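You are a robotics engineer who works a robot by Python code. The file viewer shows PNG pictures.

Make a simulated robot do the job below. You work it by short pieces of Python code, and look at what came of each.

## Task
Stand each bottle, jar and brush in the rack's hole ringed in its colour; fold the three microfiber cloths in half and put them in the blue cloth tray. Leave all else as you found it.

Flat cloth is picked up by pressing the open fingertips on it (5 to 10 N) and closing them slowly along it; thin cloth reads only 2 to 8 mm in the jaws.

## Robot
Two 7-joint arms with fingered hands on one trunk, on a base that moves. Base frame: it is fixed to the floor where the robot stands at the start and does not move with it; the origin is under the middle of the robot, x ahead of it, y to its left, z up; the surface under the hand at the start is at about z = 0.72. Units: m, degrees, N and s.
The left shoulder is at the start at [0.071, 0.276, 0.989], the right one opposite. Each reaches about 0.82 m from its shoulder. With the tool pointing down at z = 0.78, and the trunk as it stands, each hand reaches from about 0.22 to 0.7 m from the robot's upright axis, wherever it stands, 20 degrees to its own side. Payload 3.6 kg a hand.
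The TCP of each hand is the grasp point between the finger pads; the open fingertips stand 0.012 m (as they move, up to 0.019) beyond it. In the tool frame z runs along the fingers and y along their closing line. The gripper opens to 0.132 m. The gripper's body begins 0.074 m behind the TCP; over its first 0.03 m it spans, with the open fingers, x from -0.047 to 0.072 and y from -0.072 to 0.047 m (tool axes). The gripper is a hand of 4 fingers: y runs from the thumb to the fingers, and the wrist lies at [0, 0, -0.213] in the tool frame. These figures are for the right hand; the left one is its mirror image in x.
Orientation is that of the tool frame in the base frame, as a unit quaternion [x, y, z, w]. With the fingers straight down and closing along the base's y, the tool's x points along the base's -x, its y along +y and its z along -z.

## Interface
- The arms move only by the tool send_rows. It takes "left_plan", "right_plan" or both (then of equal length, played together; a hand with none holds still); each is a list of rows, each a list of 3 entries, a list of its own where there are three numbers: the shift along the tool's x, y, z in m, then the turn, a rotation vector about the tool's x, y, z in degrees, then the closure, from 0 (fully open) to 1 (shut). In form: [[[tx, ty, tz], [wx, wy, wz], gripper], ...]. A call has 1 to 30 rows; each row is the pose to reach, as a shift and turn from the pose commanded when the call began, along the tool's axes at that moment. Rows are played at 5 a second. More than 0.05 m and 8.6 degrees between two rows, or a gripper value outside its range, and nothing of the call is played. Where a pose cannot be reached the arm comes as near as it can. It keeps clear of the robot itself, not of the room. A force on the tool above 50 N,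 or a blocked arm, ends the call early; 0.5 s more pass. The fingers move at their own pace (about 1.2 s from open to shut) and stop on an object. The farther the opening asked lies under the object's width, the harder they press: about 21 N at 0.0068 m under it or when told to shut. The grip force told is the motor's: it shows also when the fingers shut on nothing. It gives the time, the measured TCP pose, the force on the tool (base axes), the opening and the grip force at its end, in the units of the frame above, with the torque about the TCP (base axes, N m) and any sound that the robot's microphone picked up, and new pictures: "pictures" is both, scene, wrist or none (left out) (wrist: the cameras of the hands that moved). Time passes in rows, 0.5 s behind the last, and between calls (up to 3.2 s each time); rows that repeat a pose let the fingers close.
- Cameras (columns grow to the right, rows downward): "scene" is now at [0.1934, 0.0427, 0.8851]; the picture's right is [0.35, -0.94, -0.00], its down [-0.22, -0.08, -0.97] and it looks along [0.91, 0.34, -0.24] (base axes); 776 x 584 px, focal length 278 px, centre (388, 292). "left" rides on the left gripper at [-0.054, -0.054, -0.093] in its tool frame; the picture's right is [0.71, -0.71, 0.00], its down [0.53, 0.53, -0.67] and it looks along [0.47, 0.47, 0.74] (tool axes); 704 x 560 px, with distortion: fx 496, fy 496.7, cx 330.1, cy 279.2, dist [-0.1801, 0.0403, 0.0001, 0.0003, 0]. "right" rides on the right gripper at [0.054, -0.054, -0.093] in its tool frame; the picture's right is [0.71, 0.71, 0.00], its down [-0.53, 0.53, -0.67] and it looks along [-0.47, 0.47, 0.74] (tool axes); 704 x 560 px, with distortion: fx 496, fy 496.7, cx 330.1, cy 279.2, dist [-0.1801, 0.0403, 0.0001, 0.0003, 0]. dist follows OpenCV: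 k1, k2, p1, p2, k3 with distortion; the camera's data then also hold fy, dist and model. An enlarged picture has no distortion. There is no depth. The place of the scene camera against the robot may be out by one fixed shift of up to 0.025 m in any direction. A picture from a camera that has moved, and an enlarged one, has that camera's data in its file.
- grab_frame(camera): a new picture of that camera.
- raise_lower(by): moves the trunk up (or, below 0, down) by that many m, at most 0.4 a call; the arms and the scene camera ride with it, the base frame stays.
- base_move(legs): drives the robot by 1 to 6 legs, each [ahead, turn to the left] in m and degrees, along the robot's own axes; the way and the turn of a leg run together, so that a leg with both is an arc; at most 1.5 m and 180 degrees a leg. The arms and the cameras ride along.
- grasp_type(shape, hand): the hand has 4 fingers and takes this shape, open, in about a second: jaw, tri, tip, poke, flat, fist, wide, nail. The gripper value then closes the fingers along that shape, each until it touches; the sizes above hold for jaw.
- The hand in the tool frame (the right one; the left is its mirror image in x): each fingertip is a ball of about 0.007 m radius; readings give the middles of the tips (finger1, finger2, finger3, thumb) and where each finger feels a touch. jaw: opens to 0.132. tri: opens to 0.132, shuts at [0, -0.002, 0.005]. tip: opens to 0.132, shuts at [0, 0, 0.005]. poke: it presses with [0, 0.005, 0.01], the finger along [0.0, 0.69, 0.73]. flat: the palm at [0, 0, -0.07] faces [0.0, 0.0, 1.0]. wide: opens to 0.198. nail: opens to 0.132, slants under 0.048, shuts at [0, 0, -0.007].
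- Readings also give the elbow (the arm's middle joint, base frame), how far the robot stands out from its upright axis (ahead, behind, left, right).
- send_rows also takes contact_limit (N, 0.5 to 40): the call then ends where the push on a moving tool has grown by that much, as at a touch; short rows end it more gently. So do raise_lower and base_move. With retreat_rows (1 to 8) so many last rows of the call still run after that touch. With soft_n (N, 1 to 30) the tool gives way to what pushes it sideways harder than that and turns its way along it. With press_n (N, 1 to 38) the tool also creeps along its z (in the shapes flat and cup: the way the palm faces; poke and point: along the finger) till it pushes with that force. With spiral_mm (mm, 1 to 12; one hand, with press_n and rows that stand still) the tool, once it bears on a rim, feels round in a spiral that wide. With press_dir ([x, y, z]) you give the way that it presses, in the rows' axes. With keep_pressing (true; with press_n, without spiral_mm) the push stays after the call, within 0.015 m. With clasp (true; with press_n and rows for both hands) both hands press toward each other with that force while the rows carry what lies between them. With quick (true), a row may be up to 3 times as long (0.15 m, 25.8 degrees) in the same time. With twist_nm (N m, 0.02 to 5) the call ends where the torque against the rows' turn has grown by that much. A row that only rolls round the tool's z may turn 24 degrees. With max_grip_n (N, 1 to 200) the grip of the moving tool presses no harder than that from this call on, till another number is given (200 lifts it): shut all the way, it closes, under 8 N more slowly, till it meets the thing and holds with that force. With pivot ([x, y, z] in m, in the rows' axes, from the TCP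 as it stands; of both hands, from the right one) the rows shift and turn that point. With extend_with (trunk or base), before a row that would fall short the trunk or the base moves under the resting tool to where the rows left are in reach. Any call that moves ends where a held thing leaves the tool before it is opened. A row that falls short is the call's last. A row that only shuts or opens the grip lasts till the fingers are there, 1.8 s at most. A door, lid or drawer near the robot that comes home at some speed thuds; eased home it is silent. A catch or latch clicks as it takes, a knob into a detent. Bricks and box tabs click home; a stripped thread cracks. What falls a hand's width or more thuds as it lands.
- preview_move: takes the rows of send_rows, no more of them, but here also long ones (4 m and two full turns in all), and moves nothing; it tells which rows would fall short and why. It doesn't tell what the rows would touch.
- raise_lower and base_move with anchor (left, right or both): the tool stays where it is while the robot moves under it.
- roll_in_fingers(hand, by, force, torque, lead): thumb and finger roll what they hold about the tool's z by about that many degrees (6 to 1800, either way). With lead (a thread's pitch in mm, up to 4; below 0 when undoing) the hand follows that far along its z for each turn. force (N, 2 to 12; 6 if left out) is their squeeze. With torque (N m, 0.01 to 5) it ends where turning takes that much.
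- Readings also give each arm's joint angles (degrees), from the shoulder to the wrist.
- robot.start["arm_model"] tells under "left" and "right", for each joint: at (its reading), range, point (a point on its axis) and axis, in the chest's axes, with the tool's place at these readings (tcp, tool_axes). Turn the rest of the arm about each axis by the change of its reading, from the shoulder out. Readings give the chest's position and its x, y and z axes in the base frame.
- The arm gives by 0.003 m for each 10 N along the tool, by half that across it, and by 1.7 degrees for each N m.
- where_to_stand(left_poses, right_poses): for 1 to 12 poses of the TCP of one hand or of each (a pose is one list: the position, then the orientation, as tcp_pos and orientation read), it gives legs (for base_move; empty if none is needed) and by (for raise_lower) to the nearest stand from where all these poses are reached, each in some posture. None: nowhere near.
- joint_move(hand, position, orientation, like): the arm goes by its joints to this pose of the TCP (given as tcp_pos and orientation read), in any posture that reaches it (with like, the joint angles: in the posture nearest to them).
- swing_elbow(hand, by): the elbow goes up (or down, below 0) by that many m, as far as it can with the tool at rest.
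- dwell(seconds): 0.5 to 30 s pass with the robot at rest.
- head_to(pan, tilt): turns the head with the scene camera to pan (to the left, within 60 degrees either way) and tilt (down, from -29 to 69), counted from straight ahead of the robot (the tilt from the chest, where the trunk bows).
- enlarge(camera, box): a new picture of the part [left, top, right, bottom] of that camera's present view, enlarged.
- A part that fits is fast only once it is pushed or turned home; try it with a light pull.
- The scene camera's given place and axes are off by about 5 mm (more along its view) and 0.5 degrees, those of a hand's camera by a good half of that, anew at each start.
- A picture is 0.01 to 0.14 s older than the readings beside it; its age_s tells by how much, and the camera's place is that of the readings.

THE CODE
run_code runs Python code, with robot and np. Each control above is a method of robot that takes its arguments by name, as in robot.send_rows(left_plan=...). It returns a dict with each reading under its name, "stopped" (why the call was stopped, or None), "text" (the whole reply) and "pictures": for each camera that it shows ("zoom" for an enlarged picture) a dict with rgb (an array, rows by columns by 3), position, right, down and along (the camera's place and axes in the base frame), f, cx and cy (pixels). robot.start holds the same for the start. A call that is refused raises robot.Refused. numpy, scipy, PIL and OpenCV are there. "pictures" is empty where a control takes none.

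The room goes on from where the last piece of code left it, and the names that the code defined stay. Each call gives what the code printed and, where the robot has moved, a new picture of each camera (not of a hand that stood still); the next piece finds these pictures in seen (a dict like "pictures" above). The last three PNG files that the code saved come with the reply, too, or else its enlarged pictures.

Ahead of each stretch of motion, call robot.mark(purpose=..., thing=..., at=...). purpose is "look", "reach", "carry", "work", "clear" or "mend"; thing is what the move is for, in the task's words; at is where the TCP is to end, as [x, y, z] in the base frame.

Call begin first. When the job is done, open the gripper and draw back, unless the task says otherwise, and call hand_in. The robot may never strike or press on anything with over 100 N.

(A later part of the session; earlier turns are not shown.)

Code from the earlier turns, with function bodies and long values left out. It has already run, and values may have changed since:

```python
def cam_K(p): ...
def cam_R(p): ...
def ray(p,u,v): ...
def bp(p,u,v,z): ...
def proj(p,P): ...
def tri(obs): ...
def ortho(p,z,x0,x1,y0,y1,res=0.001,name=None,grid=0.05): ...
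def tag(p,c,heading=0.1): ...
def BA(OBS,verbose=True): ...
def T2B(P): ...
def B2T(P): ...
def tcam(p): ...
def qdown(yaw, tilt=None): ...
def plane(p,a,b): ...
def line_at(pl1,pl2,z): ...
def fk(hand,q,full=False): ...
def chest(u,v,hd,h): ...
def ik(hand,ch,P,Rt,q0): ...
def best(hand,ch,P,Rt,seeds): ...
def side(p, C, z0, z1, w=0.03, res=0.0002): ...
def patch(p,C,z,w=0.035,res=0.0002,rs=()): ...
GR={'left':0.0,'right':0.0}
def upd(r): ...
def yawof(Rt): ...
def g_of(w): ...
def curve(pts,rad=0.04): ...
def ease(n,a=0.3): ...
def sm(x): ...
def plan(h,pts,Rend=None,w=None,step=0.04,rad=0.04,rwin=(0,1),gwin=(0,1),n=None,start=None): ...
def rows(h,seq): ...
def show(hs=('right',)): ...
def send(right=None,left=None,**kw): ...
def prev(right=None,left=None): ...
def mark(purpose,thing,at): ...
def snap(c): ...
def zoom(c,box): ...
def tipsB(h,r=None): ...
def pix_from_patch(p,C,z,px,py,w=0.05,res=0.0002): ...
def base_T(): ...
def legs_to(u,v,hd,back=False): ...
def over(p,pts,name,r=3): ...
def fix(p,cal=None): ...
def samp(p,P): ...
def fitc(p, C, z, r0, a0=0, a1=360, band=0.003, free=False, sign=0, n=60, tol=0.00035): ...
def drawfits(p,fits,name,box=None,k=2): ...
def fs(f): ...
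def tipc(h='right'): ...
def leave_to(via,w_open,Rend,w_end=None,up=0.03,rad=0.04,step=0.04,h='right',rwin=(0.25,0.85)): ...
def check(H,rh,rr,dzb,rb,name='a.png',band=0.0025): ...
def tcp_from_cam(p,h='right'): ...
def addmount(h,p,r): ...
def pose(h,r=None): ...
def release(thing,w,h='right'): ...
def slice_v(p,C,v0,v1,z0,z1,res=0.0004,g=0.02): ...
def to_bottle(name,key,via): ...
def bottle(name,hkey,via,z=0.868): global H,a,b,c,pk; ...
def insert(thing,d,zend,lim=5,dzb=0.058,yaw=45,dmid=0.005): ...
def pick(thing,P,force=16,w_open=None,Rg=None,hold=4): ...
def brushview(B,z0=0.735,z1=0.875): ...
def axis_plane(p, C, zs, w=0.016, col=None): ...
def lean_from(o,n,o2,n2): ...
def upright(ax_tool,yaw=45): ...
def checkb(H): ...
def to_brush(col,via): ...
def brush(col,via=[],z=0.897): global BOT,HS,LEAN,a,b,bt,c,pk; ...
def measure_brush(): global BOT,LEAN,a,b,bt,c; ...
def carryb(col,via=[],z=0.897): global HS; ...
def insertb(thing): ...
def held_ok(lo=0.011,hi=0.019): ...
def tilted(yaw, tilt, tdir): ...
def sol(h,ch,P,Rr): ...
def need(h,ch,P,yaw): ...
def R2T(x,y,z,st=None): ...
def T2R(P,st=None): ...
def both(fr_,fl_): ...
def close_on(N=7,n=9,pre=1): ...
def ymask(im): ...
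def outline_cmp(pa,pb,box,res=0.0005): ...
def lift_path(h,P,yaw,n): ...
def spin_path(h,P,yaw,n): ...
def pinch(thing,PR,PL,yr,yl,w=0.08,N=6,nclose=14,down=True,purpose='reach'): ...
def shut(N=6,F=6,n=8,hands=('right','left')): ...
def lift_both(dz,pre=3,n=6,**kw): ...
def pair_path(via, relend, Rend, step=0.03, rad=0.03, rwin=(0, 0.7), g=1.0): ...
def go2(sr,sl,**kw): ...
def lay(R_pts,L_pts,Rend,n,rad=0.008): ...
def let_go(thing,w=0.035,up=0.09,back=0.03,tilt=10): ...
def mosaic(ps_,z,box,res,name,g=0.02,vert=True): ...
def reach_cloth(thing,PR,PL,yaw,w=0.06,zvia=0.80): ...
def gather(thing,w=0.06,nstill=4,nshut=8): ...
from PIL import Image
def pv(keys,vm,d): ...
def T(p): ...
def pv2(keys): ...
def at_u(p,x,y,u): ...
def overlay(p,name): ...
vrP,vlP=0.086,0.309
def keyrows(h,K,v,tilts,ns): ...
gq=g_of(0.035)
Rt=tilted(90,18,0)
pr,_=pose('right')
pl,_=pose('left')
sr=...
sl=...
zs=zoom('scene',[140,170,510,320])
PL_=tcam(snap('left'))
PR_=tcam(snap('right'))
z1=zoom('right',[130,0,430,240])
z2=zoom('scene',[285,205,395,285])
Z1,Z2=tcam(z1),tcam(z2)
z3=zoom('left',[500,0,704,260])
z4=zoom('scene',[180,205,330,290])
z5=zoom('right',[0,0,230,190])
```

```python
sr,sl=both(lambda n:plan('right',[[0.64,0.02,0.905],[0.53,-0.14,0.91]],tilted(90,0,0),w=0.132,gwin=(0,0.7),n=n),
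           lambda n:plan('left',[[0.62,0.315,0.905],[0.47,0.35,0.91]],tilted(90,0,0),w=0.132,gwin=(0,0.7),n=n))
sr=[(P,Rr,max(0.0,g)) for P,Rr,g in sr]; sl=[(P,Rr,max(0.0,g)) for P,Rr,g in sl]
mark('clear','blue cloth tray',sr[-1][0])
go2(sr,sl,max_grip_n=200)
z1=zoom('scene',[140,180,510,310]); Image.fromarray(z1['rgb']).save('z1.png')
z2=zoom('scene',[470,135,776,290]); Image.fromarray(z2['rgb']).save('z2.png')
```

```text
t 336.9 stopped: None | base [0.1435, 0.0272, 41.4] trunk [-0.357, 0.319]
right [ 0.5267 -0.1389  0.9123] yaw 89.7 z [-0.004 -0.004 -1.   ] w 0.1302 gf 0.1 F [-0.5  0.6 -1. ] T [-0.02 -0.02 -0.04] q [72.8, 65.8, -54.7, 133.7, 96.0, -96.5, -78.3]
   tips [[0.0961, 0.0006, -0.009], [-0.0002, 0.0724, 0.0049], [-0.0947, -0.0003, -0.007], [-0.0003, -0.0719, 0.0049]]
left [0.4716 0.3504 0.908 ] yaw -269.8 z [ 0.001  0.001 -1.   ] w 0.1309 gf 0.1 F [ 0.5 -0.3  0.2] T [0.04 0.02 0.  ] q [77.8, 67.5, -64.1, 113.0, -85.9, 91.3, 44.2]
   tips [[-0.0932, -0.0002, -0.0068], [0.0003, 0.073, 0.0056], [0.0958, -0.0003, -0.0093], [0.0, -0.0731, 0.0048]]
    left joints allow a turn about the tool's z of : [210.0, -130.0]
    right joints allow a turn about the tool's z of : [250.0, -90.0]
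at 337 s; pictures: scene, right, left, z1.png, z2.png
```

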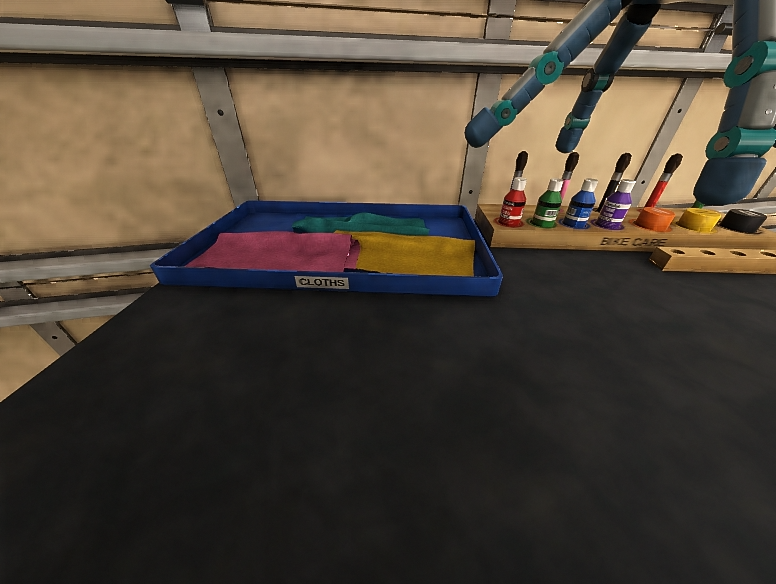

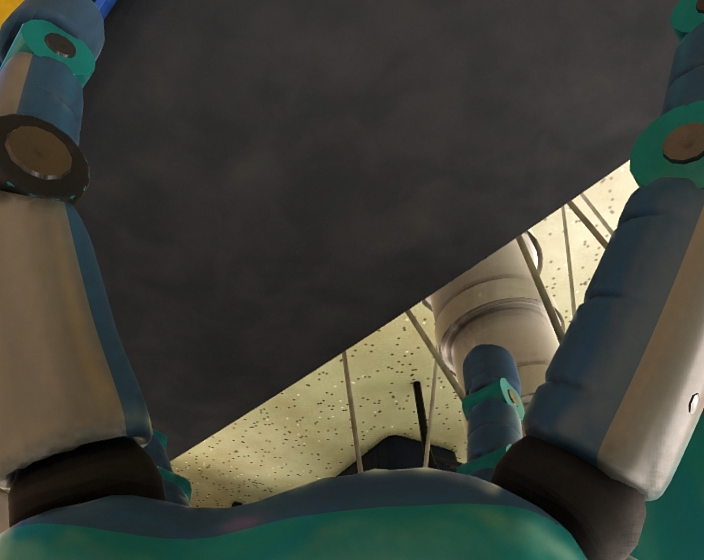

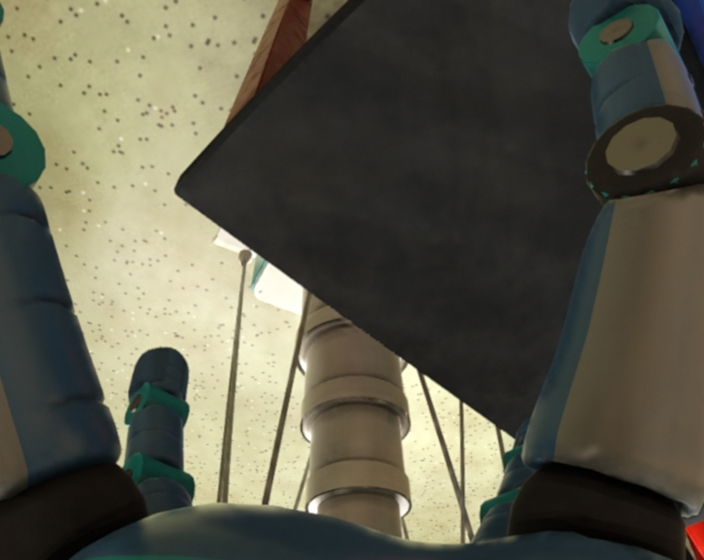

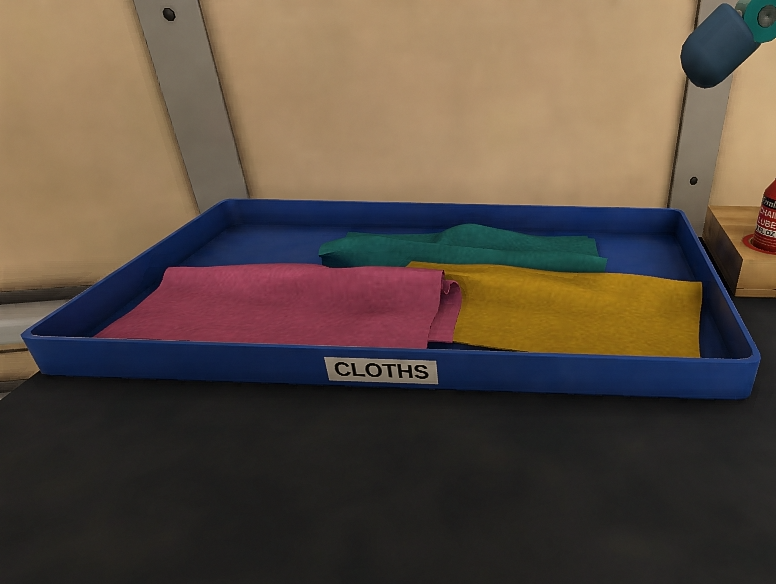

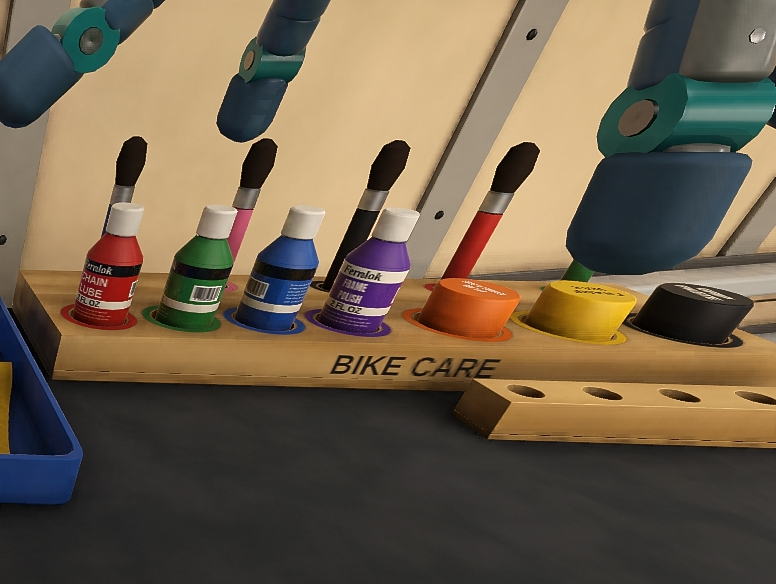

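Request:
hand_in()

```text
Handed in.
```

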